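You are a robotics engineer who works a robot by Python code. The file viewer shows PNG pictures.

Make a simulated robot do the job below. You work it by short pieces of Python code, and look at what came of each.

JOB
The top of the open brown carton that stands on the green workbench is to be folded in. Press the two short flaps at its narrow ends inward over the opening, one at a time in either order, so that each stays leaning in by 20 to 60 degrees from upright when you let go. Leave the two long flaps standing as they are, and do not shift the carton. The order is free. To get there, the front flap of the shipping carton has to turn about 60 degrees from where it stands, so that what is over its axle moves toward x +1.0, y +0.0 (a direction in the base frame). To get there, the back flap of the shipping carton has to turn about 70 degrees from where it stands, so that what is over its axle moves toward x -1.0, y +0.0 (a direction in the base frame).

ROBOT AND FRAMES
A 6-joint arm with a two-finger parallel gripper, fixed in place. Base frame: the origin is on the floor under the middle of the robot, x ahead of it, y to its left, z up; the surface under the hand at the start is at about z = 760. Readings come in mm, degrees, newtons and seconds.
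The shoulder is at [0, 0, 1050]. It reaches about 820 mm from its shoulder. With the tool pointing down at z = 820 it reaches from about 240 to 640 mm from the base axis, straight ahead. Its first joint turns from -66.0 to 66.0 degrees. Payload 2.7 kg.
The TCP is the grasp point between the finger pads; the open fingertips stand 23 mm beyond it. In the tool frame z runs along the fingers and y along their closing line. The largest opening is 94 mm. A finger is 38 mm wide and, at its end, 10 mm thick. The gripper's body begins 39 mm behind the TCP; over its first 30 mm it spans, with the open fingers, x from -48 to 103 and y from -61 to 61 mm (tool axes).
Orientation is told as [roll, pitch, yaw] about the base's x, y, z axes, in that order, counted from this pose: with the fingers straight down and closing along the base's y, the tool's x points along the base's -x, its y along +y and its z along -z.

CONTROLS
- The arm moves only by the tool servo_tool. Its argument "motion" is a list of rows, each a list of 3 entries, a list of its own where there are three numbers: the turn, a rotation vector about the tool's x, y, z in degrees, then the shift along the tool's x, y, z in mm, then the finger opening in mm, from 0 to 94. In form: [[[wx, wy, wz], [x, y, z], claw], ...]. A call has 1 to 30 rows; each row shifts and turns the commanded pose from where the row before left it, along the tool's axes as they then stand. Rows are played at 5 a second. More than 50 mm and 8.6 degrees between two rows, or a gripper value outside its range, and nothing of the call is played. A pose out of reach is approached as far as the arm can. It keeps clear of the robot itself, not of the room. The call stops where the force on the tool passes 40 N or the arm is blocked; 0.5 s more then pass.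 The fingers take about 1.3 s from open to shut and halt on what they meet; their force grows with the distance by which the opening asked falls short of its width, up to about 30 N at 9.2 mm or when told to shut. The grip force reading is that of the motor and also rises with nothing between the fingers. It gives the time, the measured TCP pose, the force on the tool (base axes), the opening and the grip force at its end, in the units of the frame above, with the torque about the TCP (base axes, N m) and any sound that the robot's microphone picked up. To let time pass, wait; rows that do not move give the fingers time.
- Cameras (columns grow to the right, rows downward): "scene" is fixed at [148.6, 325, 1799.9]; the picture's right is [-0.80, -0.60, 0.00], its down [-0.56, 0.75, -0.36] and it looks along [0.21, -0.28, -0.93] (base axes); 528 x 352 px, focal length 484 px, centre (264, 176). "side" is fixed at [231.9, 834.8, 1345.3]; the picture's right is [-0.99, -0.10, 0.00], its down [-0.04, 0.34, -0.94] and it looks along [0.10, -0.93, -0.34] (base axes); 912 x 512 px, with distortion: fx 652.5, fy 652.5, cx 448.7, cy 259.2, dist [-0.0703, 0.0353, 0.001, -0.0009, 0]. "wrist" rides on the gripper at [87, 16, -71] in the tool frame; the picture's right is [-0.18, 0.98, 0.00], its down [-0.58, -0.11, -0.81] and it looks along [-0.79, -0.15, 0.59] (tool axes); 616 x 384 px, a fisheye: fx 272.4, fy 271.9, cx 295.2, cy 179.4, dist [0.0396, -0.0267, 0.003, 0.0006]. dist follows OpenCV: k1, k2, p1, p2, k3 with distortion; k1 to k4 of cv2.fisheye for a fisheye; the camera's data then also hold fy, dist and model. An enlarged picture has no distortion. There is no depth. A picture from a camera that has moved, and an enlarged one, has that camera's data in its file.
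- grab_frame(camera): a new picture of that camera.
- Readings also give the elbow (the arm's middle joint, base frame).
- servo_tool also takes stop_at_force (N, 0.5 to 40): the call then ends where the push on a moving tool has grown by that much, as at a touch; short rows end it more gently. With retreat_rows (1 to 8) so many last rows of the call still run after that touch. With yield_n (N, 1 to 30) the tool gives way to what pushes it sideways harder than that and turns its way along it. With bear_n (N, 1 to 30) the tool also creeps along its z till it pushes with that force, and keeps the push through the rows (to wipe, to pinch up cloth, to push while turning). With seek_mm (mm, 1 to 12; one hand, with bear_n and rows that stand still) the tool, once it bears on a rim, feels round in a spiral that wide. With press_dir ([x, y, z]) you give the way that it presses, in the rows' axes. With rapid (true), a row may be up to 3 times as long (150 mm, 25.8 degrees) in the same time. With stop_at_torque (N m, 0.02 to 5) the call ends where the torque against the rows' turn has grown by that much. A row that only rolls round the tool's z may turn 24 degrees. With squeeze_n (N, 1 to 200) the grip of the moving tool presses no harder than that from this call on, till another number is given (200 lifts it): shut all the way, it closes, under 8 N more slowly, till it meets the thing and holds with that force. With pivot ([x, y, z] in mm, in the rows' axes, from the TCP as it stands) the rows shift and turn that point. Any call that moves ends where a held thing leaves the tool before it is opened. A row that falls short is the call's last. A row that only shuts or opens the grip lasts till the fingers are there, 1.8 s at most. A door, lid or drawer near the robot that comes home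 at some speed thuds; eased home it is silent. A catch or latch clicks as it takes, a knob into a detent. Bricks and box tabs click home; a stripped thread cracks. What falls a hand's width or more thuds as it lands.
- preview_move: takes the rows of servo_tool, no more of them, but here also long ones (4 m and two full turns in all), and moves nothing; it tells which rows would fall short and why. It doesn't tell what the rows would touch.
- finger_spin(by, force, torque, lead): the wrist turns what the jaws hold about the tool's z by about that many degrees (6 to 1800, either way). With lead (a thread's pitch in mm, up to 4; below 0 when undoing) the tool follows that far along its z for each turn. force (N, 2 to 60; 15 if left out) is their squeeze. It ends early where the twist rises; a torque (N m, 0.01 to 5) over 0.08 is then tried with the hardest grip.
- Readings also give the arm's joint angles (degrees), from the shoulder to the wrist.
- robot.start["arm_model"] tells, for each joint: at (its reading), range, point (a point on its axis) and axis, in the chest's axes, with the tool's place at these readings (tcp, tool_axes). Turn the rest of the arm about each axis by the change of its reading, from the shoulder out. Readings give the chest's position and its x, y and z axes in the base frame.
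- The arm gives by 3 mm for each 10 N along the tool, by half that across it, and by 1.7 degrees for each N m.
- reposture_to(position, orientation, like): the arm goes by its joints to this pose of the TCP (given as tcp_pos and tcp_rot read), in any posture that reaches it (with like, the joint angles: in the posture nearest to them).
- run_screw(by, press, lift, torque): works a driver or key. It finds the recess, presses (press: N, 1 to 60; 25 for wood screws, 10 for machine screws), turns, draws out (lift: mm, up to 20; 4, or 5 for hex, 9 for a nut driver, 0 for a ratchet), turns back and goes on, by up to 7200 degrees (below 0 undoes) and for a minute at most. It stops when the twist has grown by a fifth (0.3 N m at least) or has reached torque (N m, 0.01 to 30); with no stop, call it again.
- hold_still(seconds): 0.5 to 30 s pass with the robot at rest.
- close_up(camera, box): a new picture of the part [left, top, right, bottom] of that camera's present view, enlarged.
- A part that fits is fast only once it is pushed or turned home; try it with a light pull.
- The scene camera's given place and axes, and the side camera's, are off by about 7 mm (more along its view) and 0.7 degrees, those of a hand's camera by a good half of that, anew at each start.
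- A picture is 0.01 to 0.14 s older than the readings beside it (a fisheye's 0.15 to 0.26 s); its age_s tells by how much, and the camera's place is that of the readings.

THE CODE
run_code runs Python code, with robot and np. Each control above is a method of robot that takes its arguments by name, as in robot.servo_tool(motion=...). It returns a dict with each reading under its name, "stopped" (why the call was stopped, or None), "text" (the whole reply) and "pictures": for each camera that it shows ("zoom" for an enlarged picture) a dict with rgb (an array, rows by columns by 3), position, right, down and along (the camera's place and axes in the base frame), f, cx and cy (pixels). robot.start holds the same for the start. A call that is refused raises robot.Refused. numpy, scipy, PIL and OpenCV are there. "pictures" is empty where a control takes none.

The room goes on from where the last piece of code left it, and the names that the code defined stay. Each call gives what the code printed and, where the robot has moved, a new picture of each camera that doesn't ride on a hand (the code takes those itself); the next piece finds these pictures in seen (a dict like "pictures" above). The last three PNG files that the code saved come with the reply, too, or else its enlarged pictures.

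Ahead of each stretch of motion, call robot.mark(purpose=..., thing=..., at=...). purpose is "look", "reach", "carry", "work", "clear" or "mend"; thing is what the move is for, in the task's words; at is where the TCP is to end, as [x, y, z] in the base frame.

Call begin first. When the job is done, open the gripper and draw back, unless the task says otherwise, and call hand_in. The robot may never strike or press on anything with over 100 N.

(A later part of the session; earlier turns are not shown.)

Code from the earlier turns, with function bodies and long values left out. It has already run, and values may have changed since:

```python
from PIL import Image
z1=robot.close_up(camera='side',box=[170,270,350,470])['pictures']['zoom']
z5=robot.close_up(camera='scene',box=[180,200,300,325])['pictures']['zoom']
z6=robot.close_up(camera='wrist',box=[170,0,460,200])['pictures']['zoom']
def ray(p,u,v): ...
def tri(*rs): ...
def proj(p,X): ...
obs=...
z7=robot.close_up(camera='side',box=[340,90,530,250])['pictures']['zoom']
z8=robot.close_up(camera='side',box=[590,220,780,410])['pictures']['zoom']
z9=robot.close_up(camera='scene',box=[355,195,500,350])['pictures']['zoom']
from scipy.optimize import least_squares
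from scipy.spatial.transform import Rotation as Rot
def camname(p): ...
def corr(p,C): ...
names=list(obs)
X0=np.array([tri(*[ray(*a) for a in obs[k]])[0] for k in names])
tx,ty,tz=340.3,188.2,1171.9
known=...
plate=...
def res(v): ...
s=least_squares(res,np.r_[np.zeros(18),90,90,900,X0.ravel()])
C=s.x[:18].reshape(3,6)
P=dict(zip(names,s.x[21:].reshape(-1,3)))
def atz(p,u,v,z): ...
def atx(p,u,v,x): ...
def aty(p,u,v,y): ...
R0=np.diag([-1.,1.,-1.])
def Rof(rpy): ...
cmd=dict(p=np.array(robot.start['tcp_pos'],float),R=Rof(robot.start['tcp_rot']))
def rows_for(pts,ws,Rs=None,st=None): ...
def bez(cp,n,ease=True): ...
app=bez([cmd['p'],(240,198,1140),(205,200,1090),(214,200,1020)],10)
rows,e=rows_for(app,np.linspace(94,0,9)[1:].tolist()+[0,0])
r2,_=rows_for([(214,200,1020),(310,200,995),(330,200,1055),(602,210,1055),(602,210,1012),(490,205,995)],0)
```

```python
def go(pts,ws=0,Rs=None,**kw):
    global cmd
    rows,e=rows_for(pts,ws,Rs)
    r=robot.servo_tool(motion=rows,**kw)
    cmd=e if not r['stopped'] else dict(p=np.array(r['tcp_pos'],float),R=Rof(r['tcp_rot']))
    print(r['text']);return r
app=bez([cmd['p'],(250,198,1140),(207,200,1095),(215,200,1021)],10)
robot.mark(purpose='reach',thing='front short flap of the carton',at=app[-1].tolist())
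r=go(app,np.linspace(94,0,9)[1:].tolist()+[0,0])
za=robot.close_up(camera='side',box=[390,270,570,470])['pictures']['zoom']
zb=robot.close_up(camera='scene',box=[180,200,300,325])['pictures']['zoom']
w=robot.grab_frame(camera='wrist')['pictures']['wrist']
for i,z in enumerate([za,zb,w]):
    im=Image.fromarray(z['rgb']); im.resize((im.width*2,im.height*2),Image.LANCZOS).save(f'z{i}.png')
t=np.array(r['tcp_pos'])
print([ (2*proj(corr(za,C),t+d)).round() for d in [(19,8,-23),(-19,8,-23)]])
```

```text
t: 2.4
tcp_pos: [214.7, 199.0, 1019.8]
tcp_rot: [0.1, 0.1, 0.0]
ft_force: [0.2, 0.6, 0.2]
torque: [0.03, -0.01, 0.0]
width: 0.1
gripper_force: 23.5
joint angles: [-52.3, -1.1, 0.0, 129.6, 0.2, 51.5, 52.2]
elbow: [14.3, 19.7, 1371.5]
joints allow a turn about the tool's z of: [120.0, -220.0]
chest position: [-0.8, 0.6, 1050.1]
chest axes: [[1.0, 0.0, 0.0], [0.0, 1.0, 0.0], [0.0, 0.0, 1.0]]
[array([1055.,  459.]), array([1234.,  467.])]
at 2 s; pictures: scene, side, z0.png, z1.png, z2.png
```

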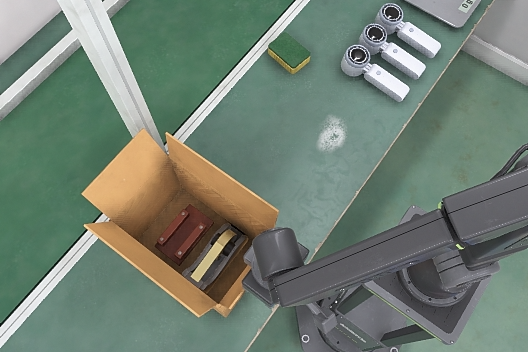

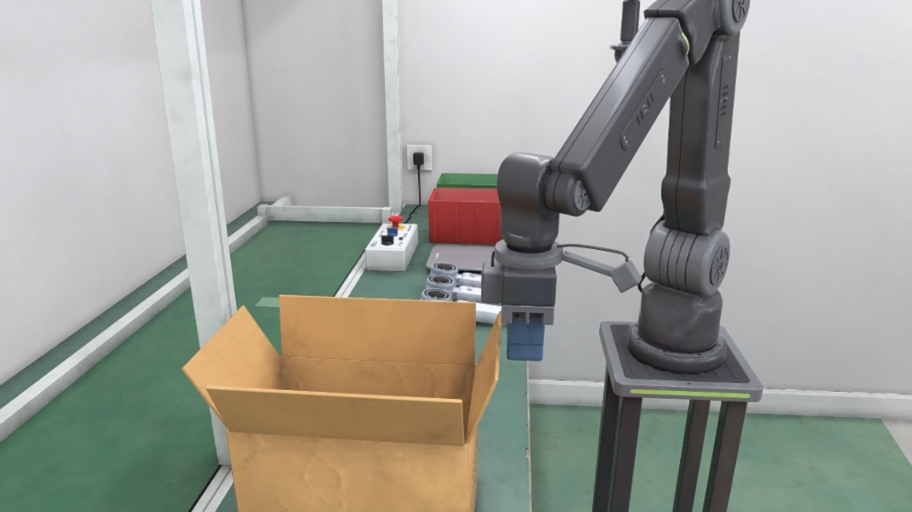

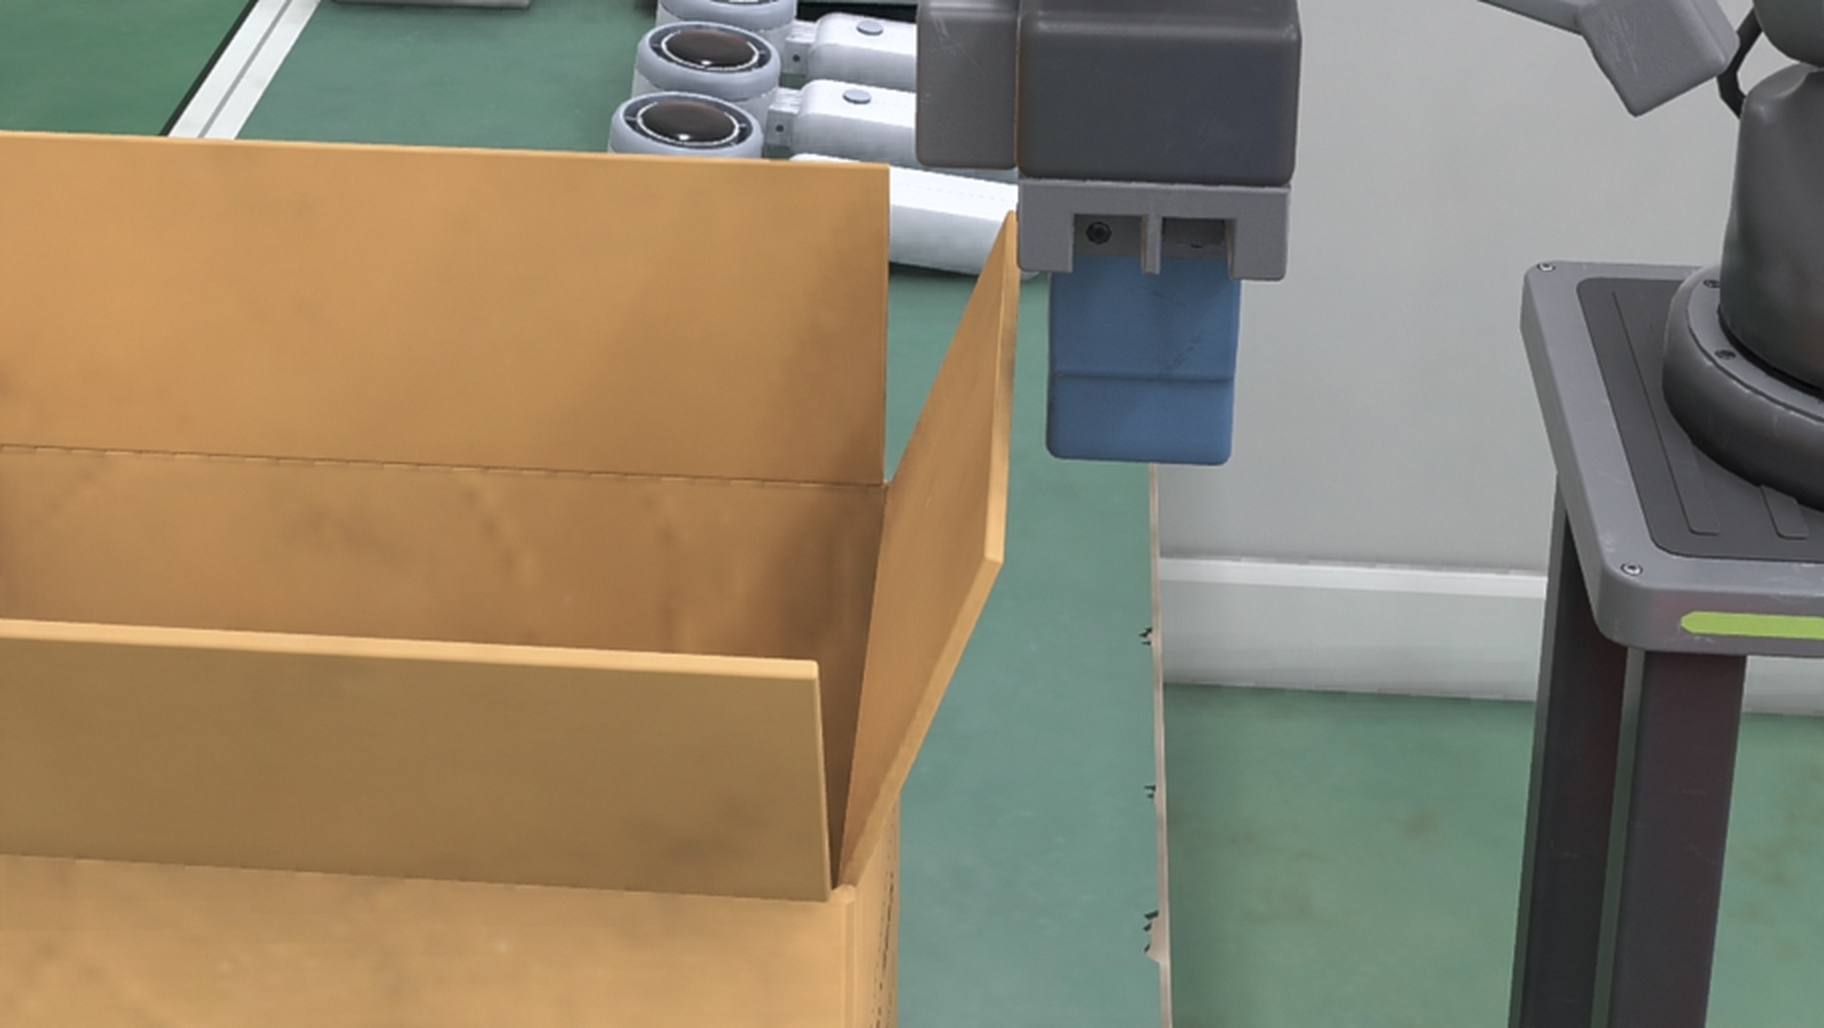

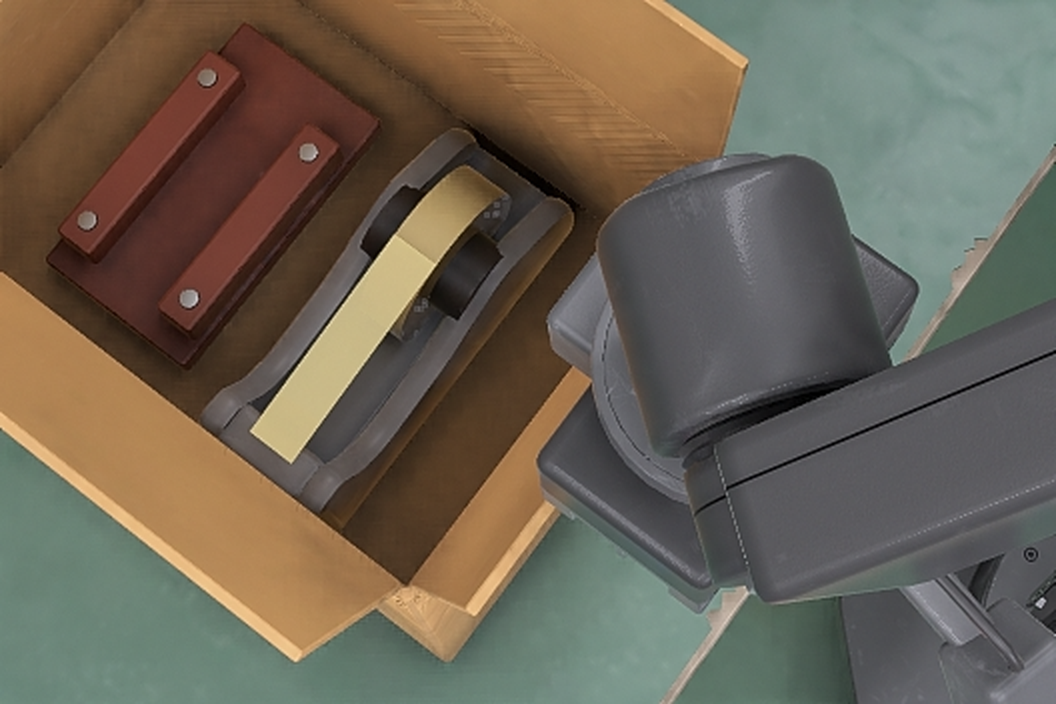

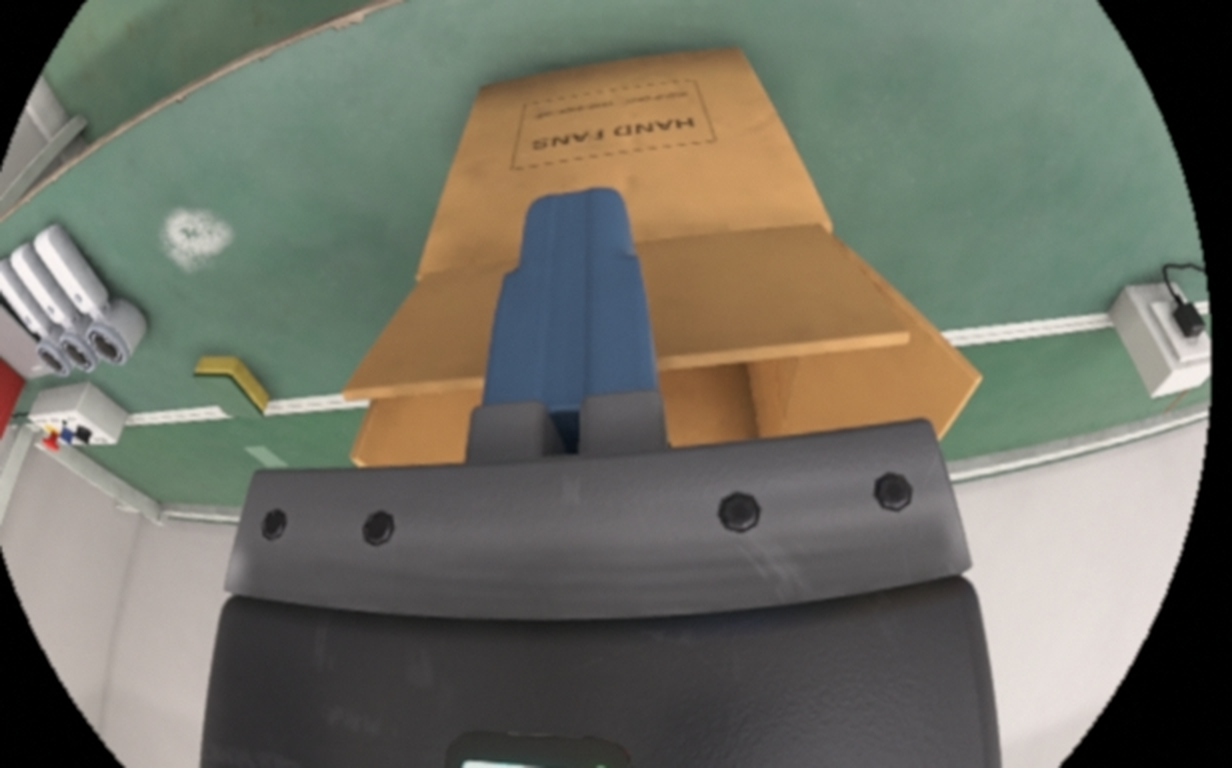

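```python
HZ=939.;HF=274.;HB=528.;RC=65.
def front_tcp(a):
    t=np.radians(a)
    if a<=0: return np.array([HF+80*np.sin(t)-1.5-19,200,HZ+80*np.cos(t)-(80-RC)+23])
    return np.array([HF+RC*np.sin(t)-1.5*np.cos(t)-19,200,HZ+RC*np.cos(t)+1.5*np.sin(t)+23])
pts=[front_tcp(a) for a in [-22,-16,-8,0,9,18,27,36,44,51,57,60]]
robot.mark(purpose='work',thing='front short flap of the carton',at=pts[-1].tolist())
r=go(pts)
za=robot.close_up(camera='side',box=[170,270,530,470])['pictures']['zoom']
w=robot.grab_frame(camera='wrist')['pictures']['wrist']
from PIL import ImageDraw
def overlay(z,name,sc=2):
    im=Image.fromarray(z['rgb']); im=im.resize((im.width*sc,im.height*sc),Image.LANCZOS);d=ImageDraw.Draw(im)
    q=corr(z,C)
    for h,sg in((HF,1),(HB,-1)):
        for y in(120.3,279.5):
            for a in range(0,91,10):
                u=sc*proj(q,(h+sg*80.5*np.sin(np.radians(a)),y,HZ+80.5*np.cos(np.radians(a))))
                d.ellipse([u[0]-2,u[1]-2,u[0]+2,u[1]+2],fill='blue');d.text((u[0]+3,u[1]-12),str(a),fill='blue')
    for k in P:
        if k[:4]=='long' or 'hinge' in k:
            u=sc*proj(q,P[k]);d.ellipse([u[0]-2,u[1]-2,u[0]+2,u[1]+2],fill='red')
    im.save(name)
overlay(za,'z0.png')
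im=Image.fromarray(w['rgb']); im.resize((im.width*2,im.height*2),Image.LANCZOS).save('z1.png')
```

```text
t: 5.1
tcp_pos: [311.2, 200.2, 996.3]
tcp_rot: [0.1, 0.1, 0.0]
ft_force: [0.3, 0.3, 0.5]
torque: [-0.01, -0.01, -0.04]
width: 0.1
gripper_force: 23.8
joint angles: [-40.4, 13.8, 0.0, 116.5, 0.2, 49.7, 40.3]
elbow: [76.9, 67.3, 1354.3]
joints allow a turn about the tool's z of: [130.0, -210.0]
chest position: [-0.8, 0.6, 1050.1]
chest axes: [[1.0, 0.0, 0.0], [0.0, 1.0, 0.0], [0.0, 0.0, 1.0]]
at 5 s; pictures: scene, side, z0.png, z1.png
```

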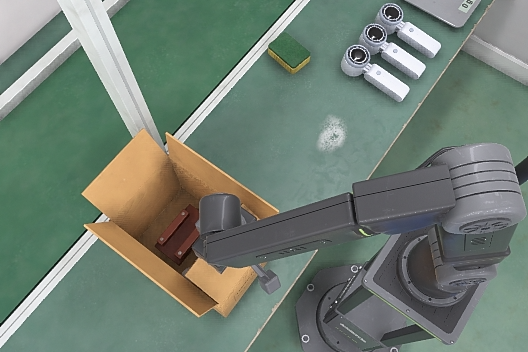

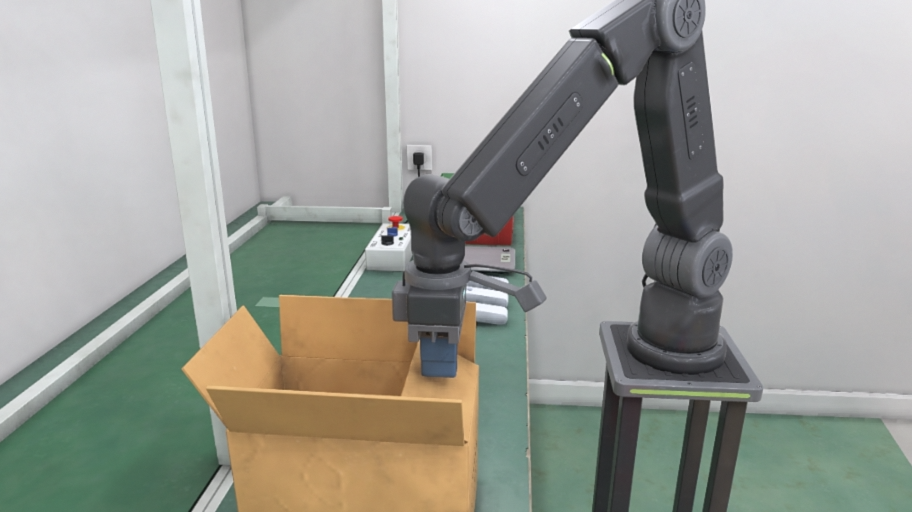

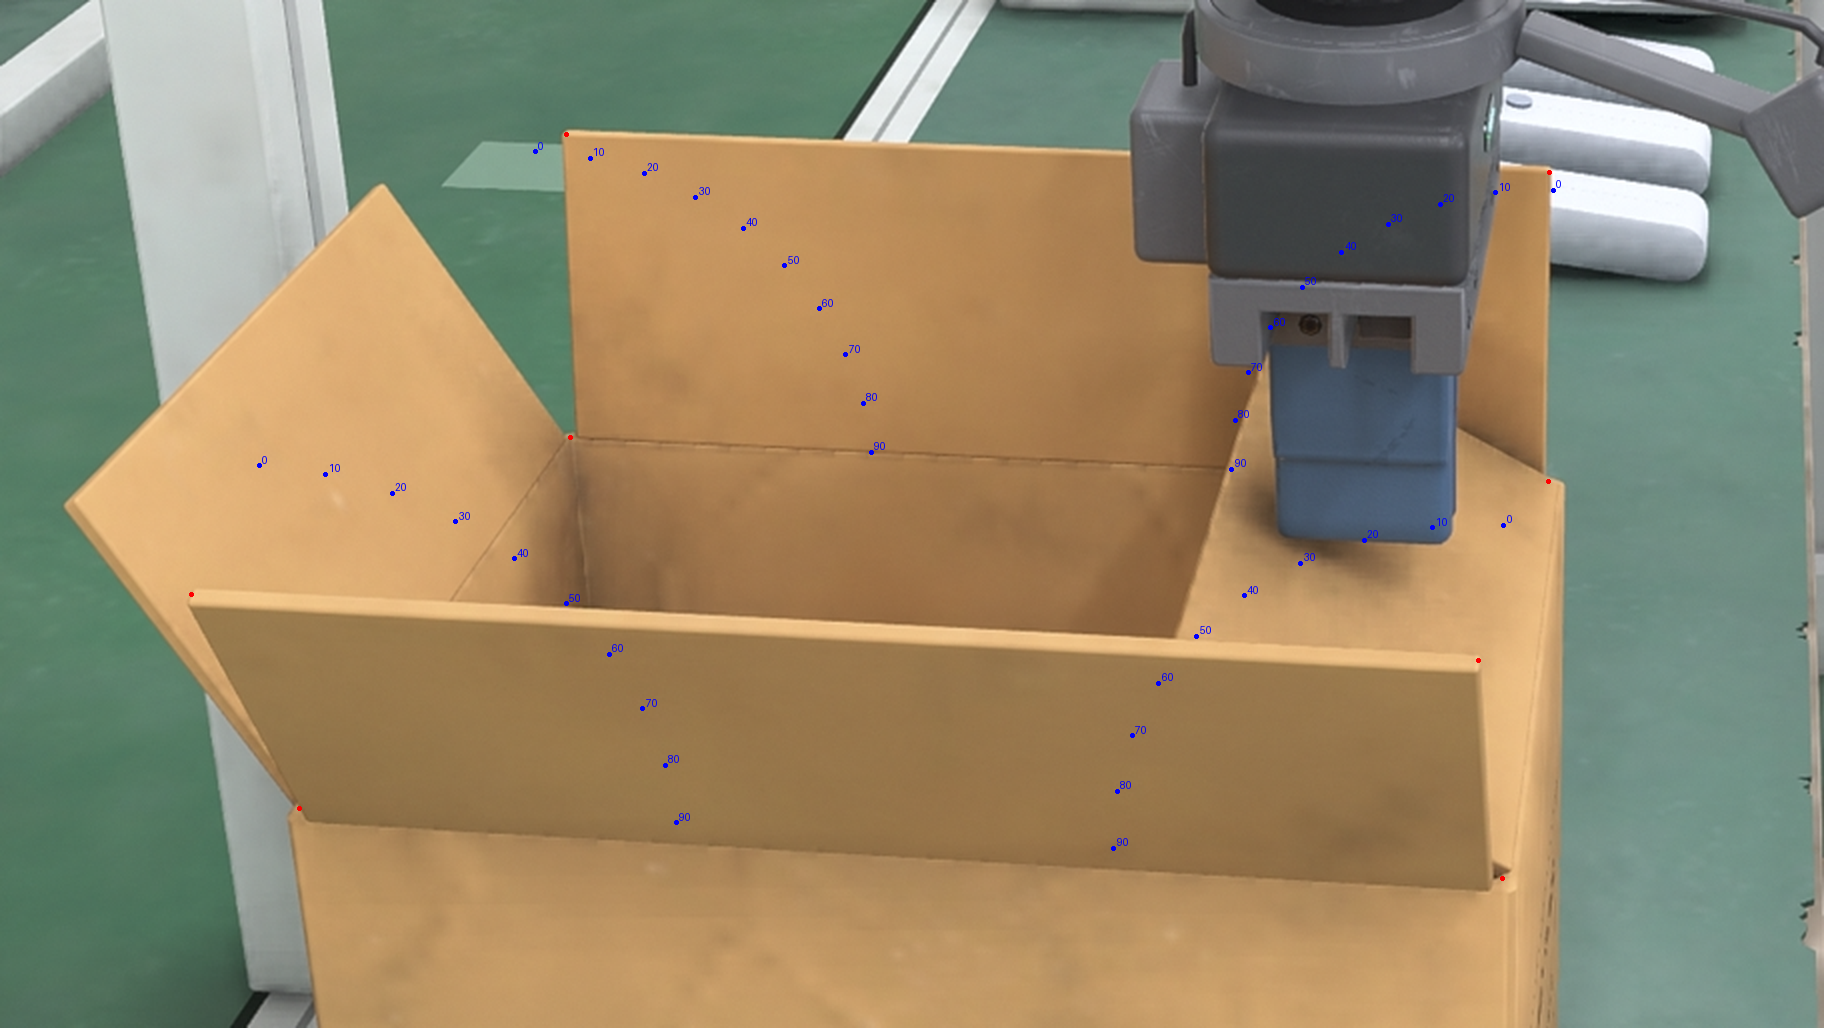

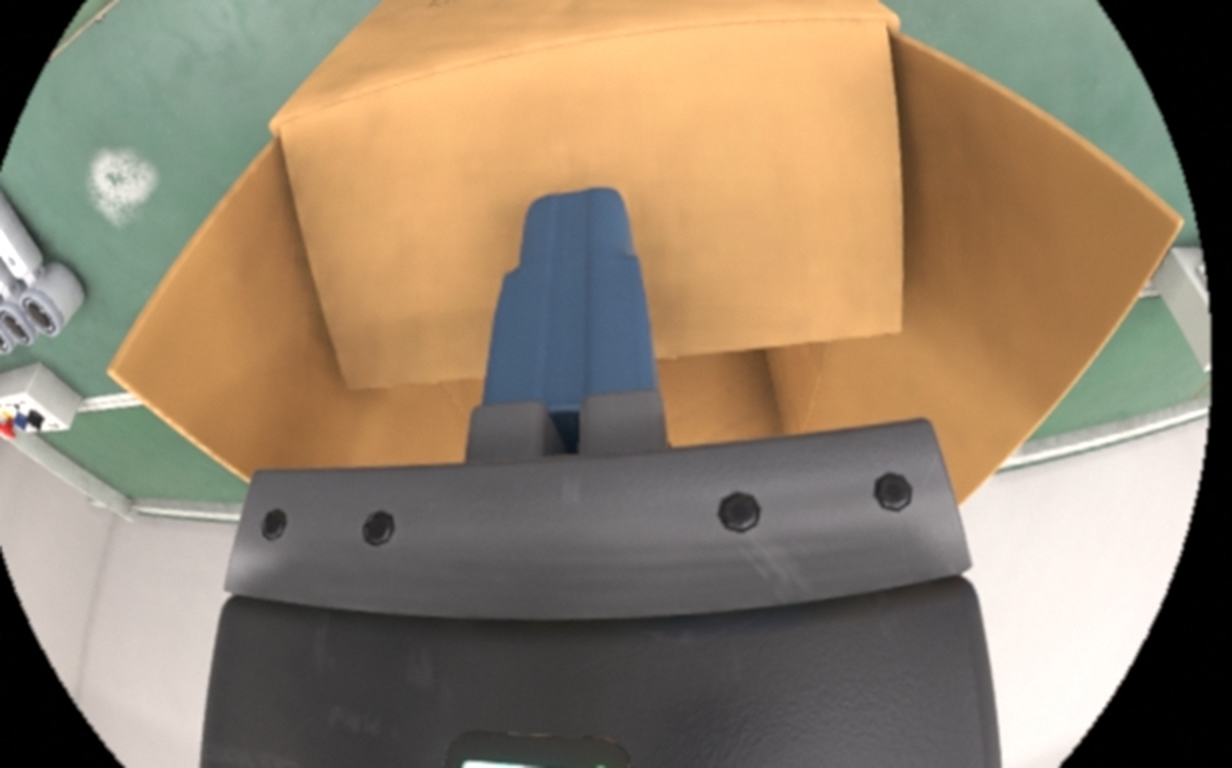

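```python
pts=bez([cmd['p'],(300,200,1015),(298,200,1040),(312,200,1056)],5)
robot.mark(purpose='clear',thing='front short flap of the carton',at=pts[-1].tolist())
r=go(pts)
za=robot.close_up(camera='side',box=[170,270,530,470])['pictures']['zoom']
overlay(za,'z0.png')
```

```text
t: 6.6
tcp_pos: [311.1, 200.0, 1055.9]
tcp_rot: [0.1, 0.1, 0.0]
ft_force: [0.7, -0.4, -0.2]
torque: [-0.01, 0.0, -0.04]
width: 0.1
gripper_force: 23.9
joint angles: [-40.2, 8.3, 0.0, 111.4, 0.2, 60.3, 40.1]
elbow: [57.2, 46.7, 1363.7]
joints allow a turn about the tool's z of: [130.0, -210.0]
chest position: [-0.8, 0.6, 1050.1]
chest axes: [[1.0, 0.0, 0.0], [0.0, 1.0, 0.0], [0.0, 0.0, 1.0]]
at 7 s; pictures: scene, side, z0.png
```

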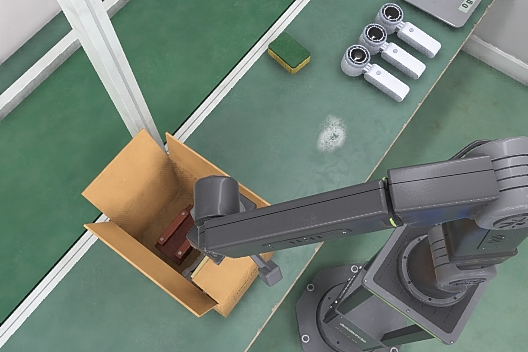

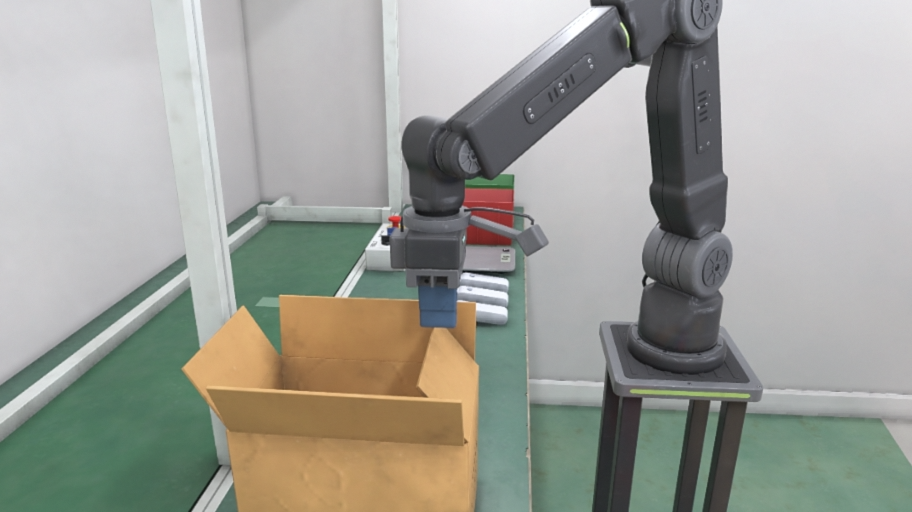

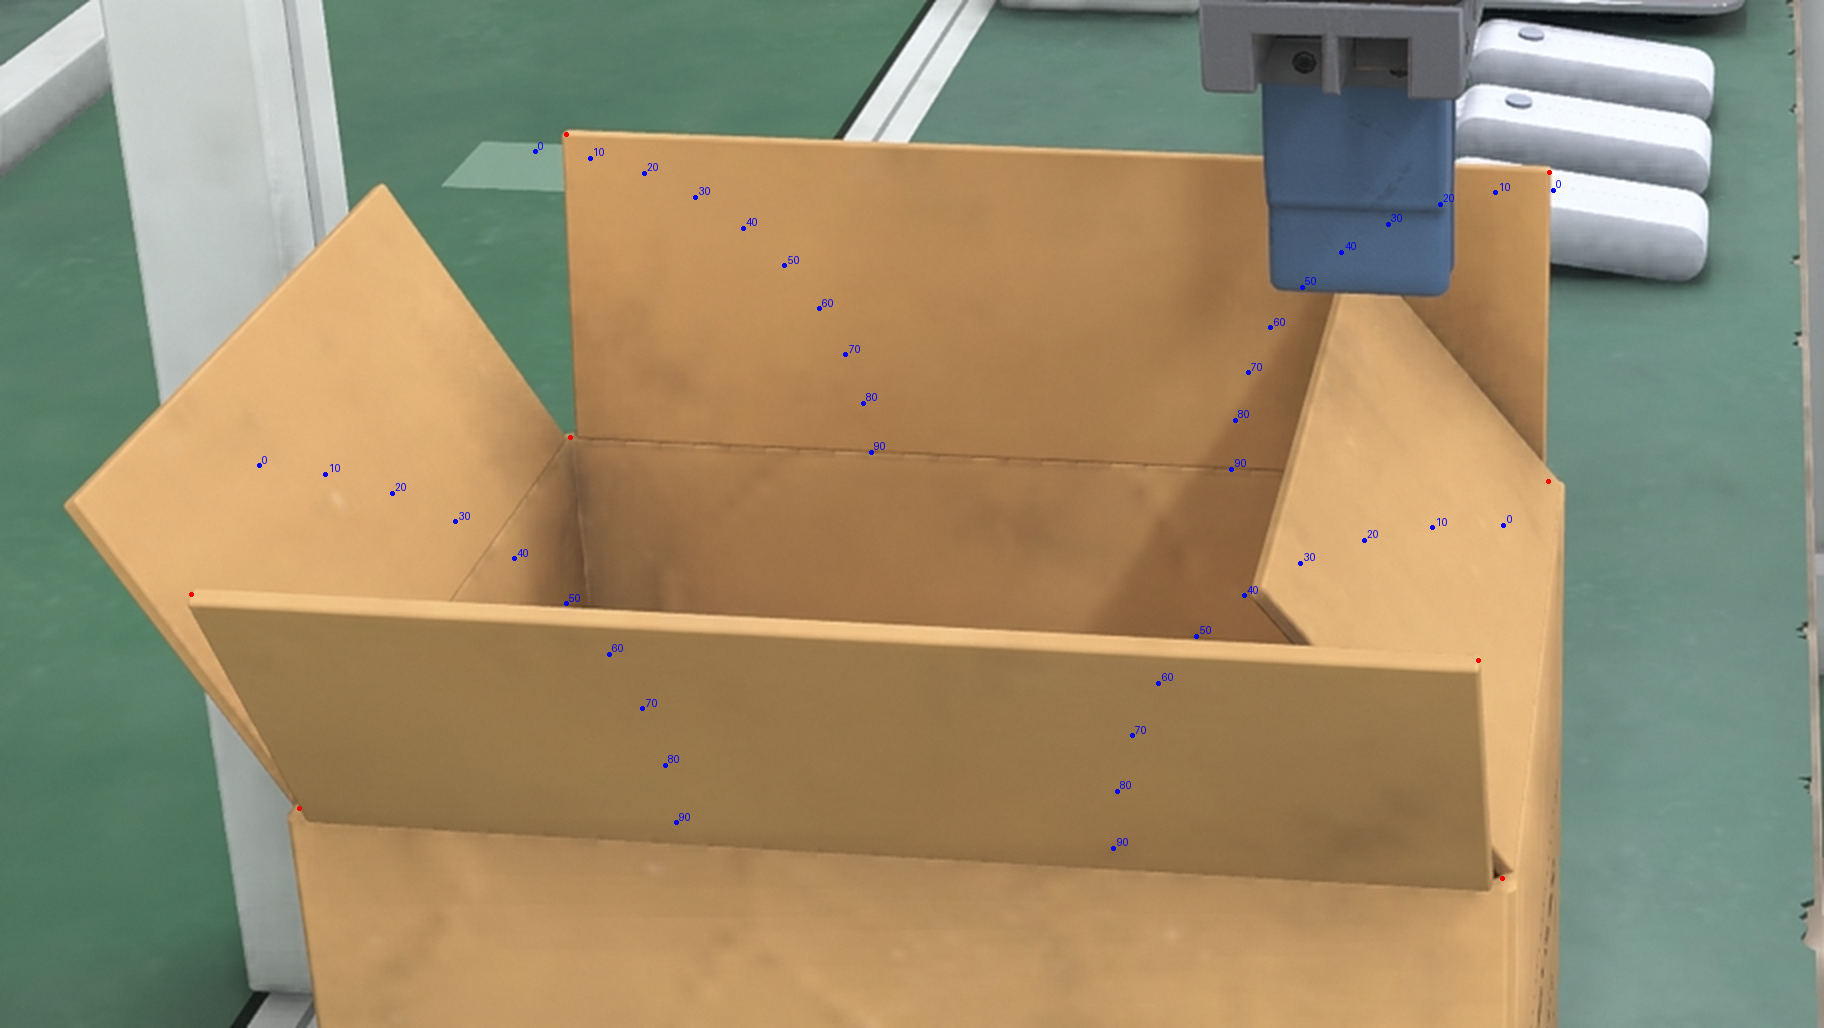

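```python
def lean(l): return Rof([0,-l,0])
def back_tcp(a,l,y=210):
    t=np.radians(a);R=lean(l)
    if a<=l:   # finger edge on the flap's tip
        tip=np.array([HB-80*np.sin(t)+1.5,y,HZ+80*np.cos(t)]);c=tip+R[:,2]*(80-RC)
    else:
        c=np.array([HB-RC*np.sin(t)+1.5*np.cos(t),y,HZ+RC*np.cos(t)+1.5*np.sin(t)])
    return c-R@np.array([19,0,23.])
app=bez([cmd['p'],(380,203,1075),(590,210,1072),(606,210,1075),(602,210,1060),(598,210,1019)],13)
ls=np.minimum(12,np.arange(1,14)*12/9)
Rs=[lean(l) for l in ls]
print(np.array([p+R@np.array([19,0,23.]) for p,R in zip(app,Rs)]).round())
angs=[-31,-25,-17,-8,1,10,19,28,37,45,52,58,61]
l2=[12,11,9,7,5,3,1.5,0,0,0,0,0,0]
push=[back_tcp(a,l) for a,l in zip(angs,l2)];R2=[lean(l) for l in l2]
print(np.array(push).round())
rows,_=rows_for(list(app)+push,0,Rs+R2)
pv=robot.preview_move(motion=rows)['text'];print(pv)
if pv.startswith('every row'):
    robot.mark(purpose='reach',thing='back short flap of the carton',at=app[-1].tolist())
    r=go(app,0,Rs)
    za=robot.close_up(camera='side',box=[150,270,510,470])['pictures']['zoom']
    overlay(za,'z0.png')
    w=robot.grab_frame(camera='wrist')['pictures']['wrist']
    im=Image.fromarray(w['rgb']); im.resize((im.width*2,im.height*2),Image.LANCZOS).save('z1.png')
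```

```text
[[ 307.  201. 1036.]
 [ 326.  201. 1038.]
 [ 351.  202. 1040.]
 [ 379.  203. 1042.]
 [ 410.  204. 1044.]
 [ 443.  205. 1045.]
 [ 476.  206. 1045.]
 [ 509.  208. 1045.]
 [ 540.  209. 1043.]
 [ 567.  209. 1039.]
 [ 585.  210. 1025.]
 [ 586.  210. 1006.]
 [ 584.  210.  993.]]
[[ 588.  210. 1019.]
 [ 580.  210. 1023.]
 [ 570.  210. 1026.]
 [ 559.  210. 1028.]
 [ 546.  210. 1029.]
 [ 536.  210. 1027.]
 [ 527.  210. 1024.]
 [ 518.  210. 1020.]
 [ 509.  210. 1015.]
 [ 502.  210. 1009.]
 [ 497.  210. 1003.]
 [ 493.  210.  998.]
 [ 491.  210.  995.]]
every row is in reach
t: 9.6
tcp_pos: [598.9, 211.2, 1019.8]
tcp_rot: [-0.1, -12.1, -0.1]
ft_force: [0.1, -0.4, -0.2]
torque: [0.0, 0.0, 0.0]
width: 0.1
gripper_force: 23.5
joint angles: [-25.2, 54.8, 0.0, 45.3, -5.5, 69.2, 26.7]
elbow: [252.0, 118.8, 1209.2]
joints allow a turn about the tool's z of: [140.0, -200.0]
chest position: [-0.8, 0.6, 1050.1]
chest axes: [[1.0, 0.0, 0.0], [0.0, 1.0, 0.0], [0.0, 0.0, 1.0]]
at 10 s; pictures: scene, side, z0.png, z1.png
```

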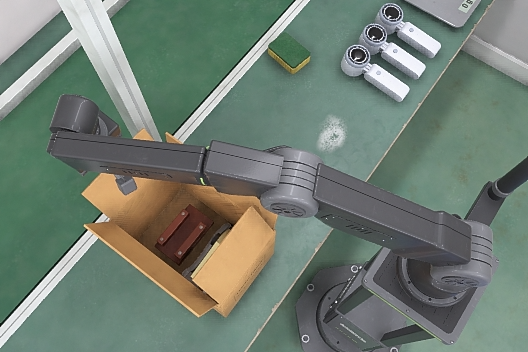

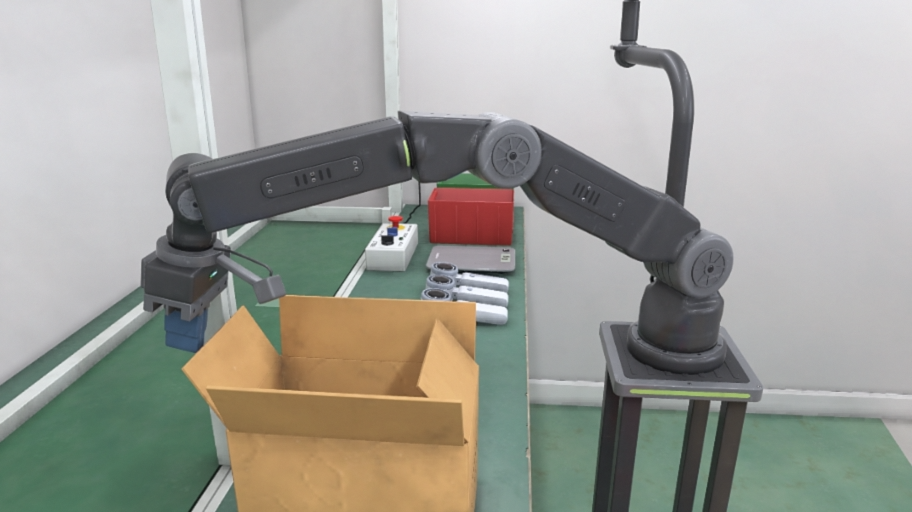

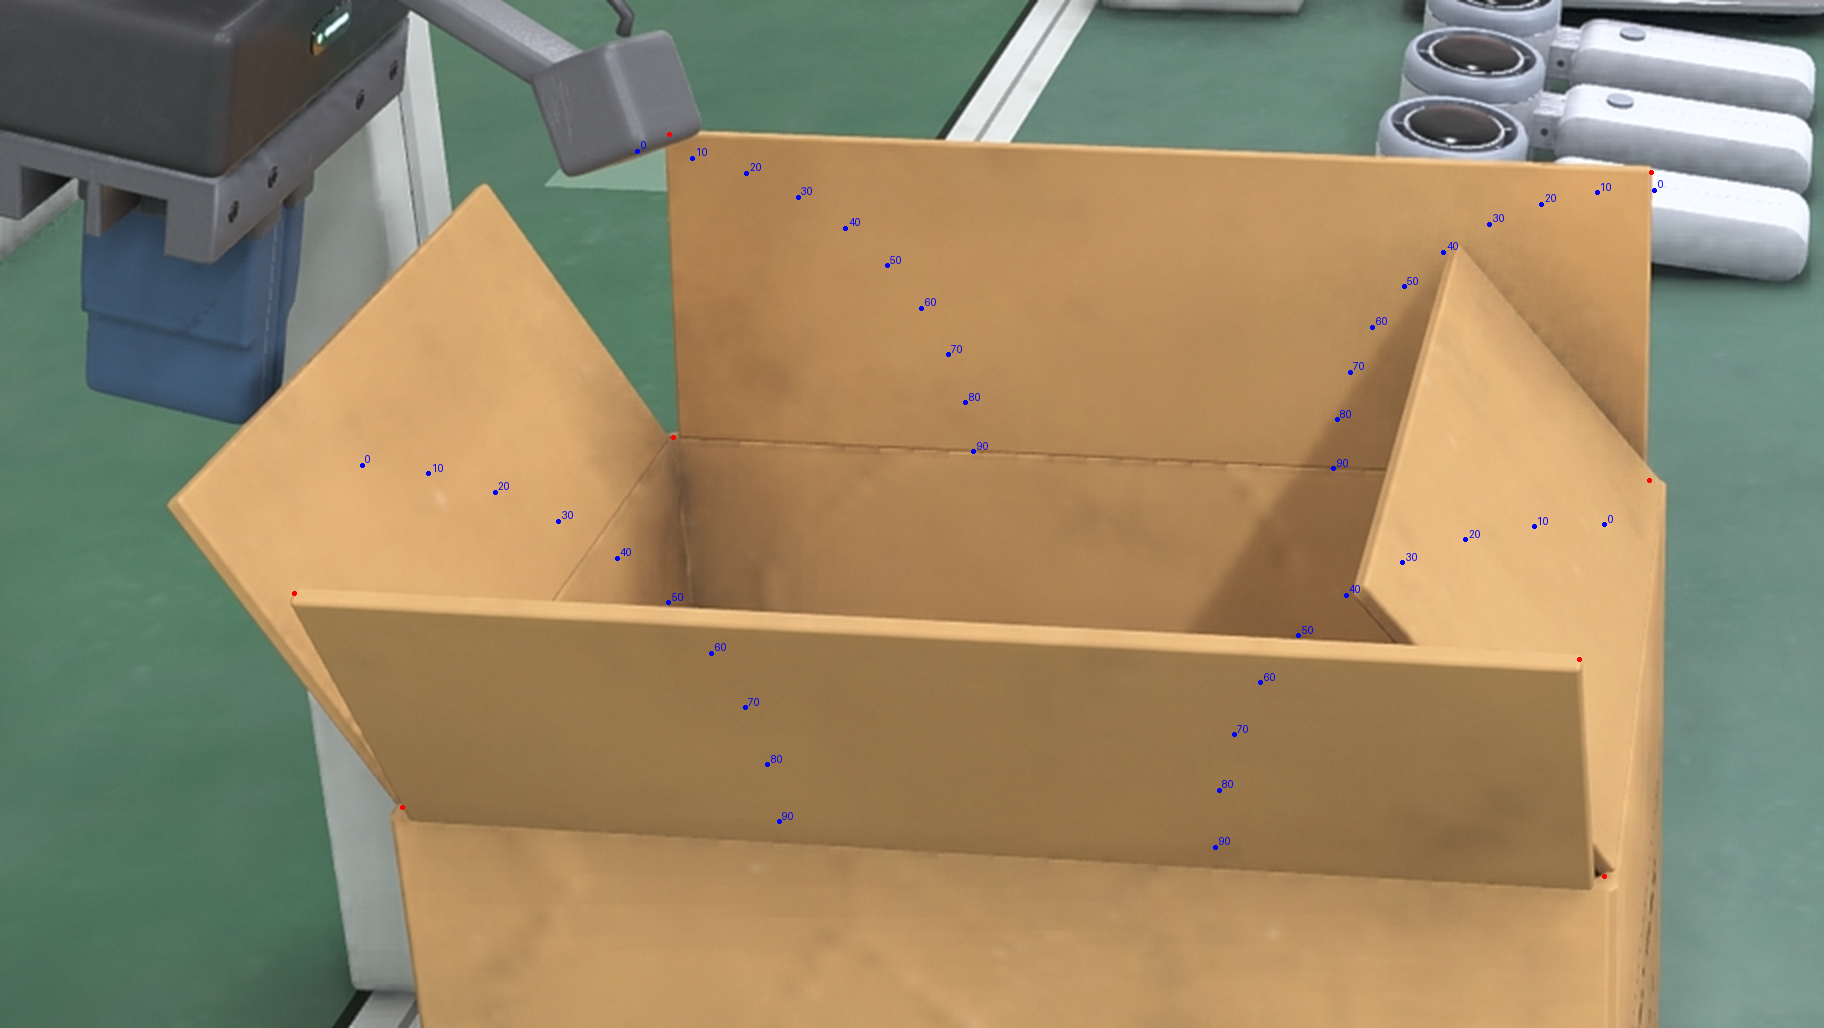

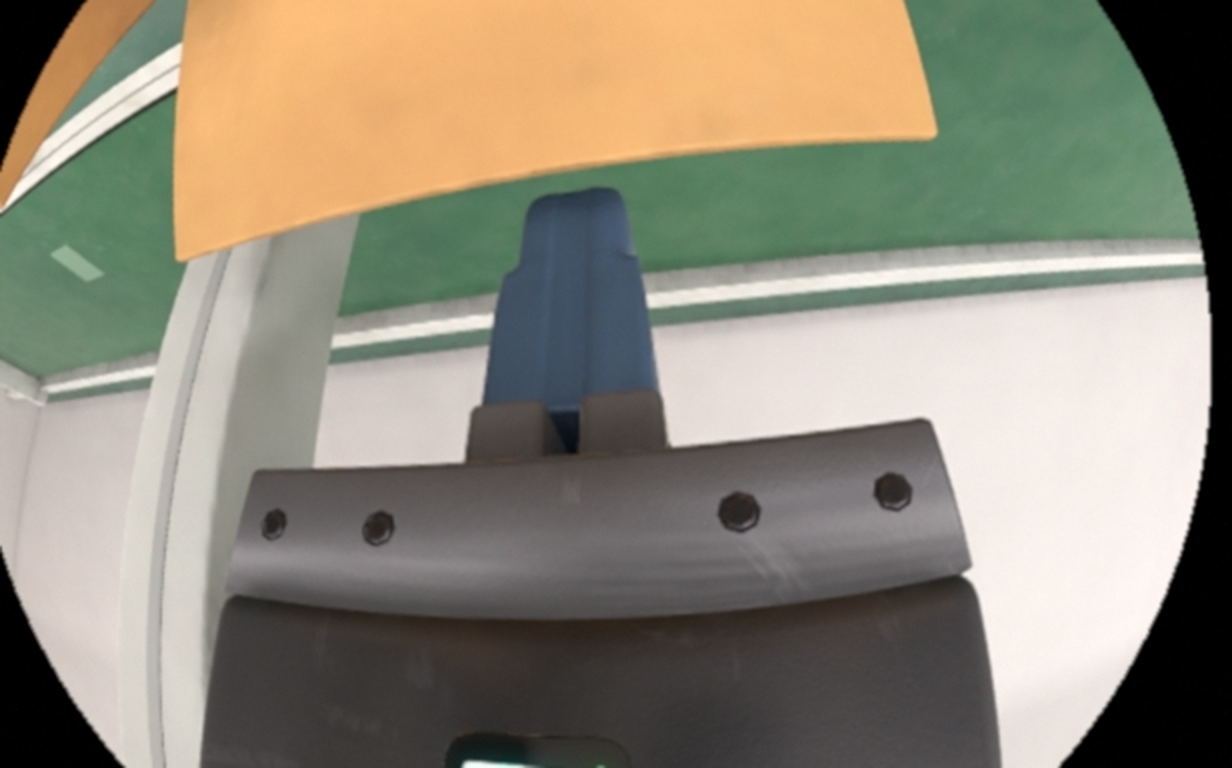

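```python
robot.mark(purpose='work',thing='back short flap of the carton',at=push[-1].tolist())
r=go(push,0,R2)
za=robot.close_up(camera='side',box=[150,270,510,470])['pictures']['zoom']
overlay(za,'z0.png')
```

```text
t: 12.4
tcp_pos: [491.6, 209.8, 996.1]
tcp_rot: [-0.2, -0.1, -0.1]
ft_force: [-0.5, 0.1, 1.1]
torque: [0.0, 0.01, 0.02]
width: 0.1
gripper_force: 23.3
joint angles: [-28.4, 40.5, 0.0, 74.1, -0.2, 65.3, 28.6]
elbow: [201.2, 108.8, 1274.6]
joints allow a turn about the tool's z of: [140.0, -200.0]
chest position: [-0.8, 0.6, 1050.1]
chest axes: [[1.0, 0.0, 0.0], [0.0, 1.0, 0.0], [0.0, 0.0, 1.0]]
at 12 s; pictures: scene, side, z0.png
```

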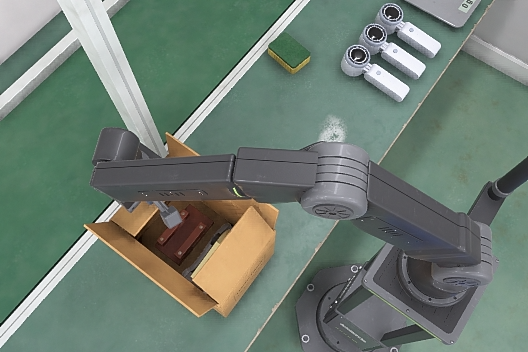

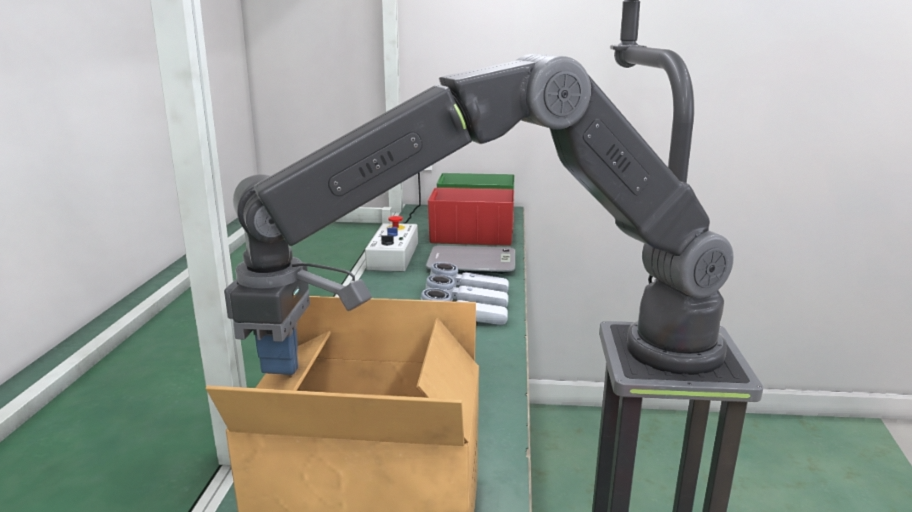

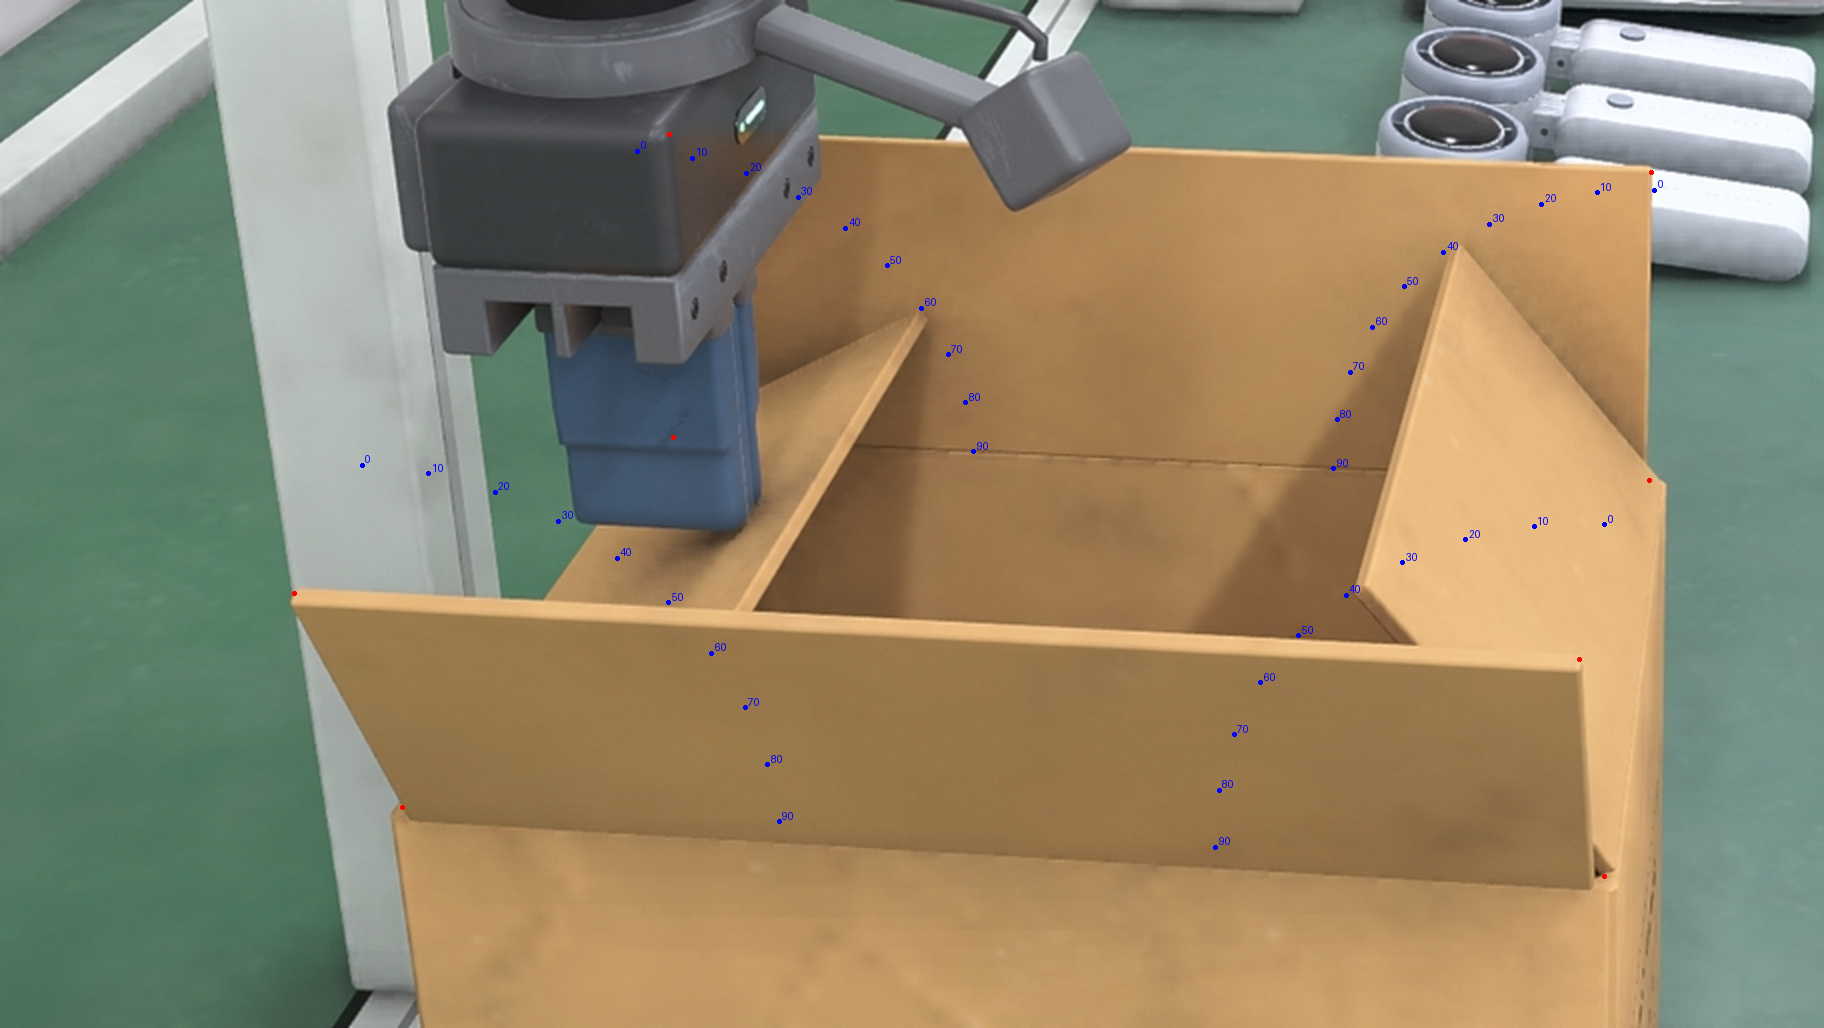

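```python
pts=bez([cmd['p'],(508,210,1025),(500,208,1075),(450,200,1140)],9)
robot.mark(purpose='clear',thing='back short flap of the carton',at=pts[-1].tolist())
r=go(pts,[0,0,0,0,20,45,70,94,94])
za=robot.close_up(camera='side',box=[150,270,510,470])['pictures']['zoom']
overlay(za,'z0.png')
print(robot.hold_still(seconds=5)['t'])
zb=robot.close_up(camera='side',box=[150,270,510,470])['pictures']['zoom']
overlay(zb,'z1.png')
```

```text
t: 14.7
tcp_pos: [448.9, 199.0, 1140.4]
tcp_rot: [-0.2, -0.2, -0.2]
ft_force: [-0.3, 0.0, 0.2]
torque: [-0.03, -0.01, 0.03]
width: 93.8
gripper_force: 0.1
joint angles: [-29.6, 26.4, 0.0, 70.7, -0.2, 82.7, 29.8]
elbow: [144.5, 81.8, 1324.0]
joints allow a turn about the tool's z of: [140.0, -200.0]
chest position: [-0.8, 0.6, 1050.1]
chest axes: [[1.0, 0.0, 0.0], [0.0, 1.0, 0.0], [0.0, 0.0, 1.0]]
19.7
at 20 s; pictures: scene, side, z0.png, z1.png
```

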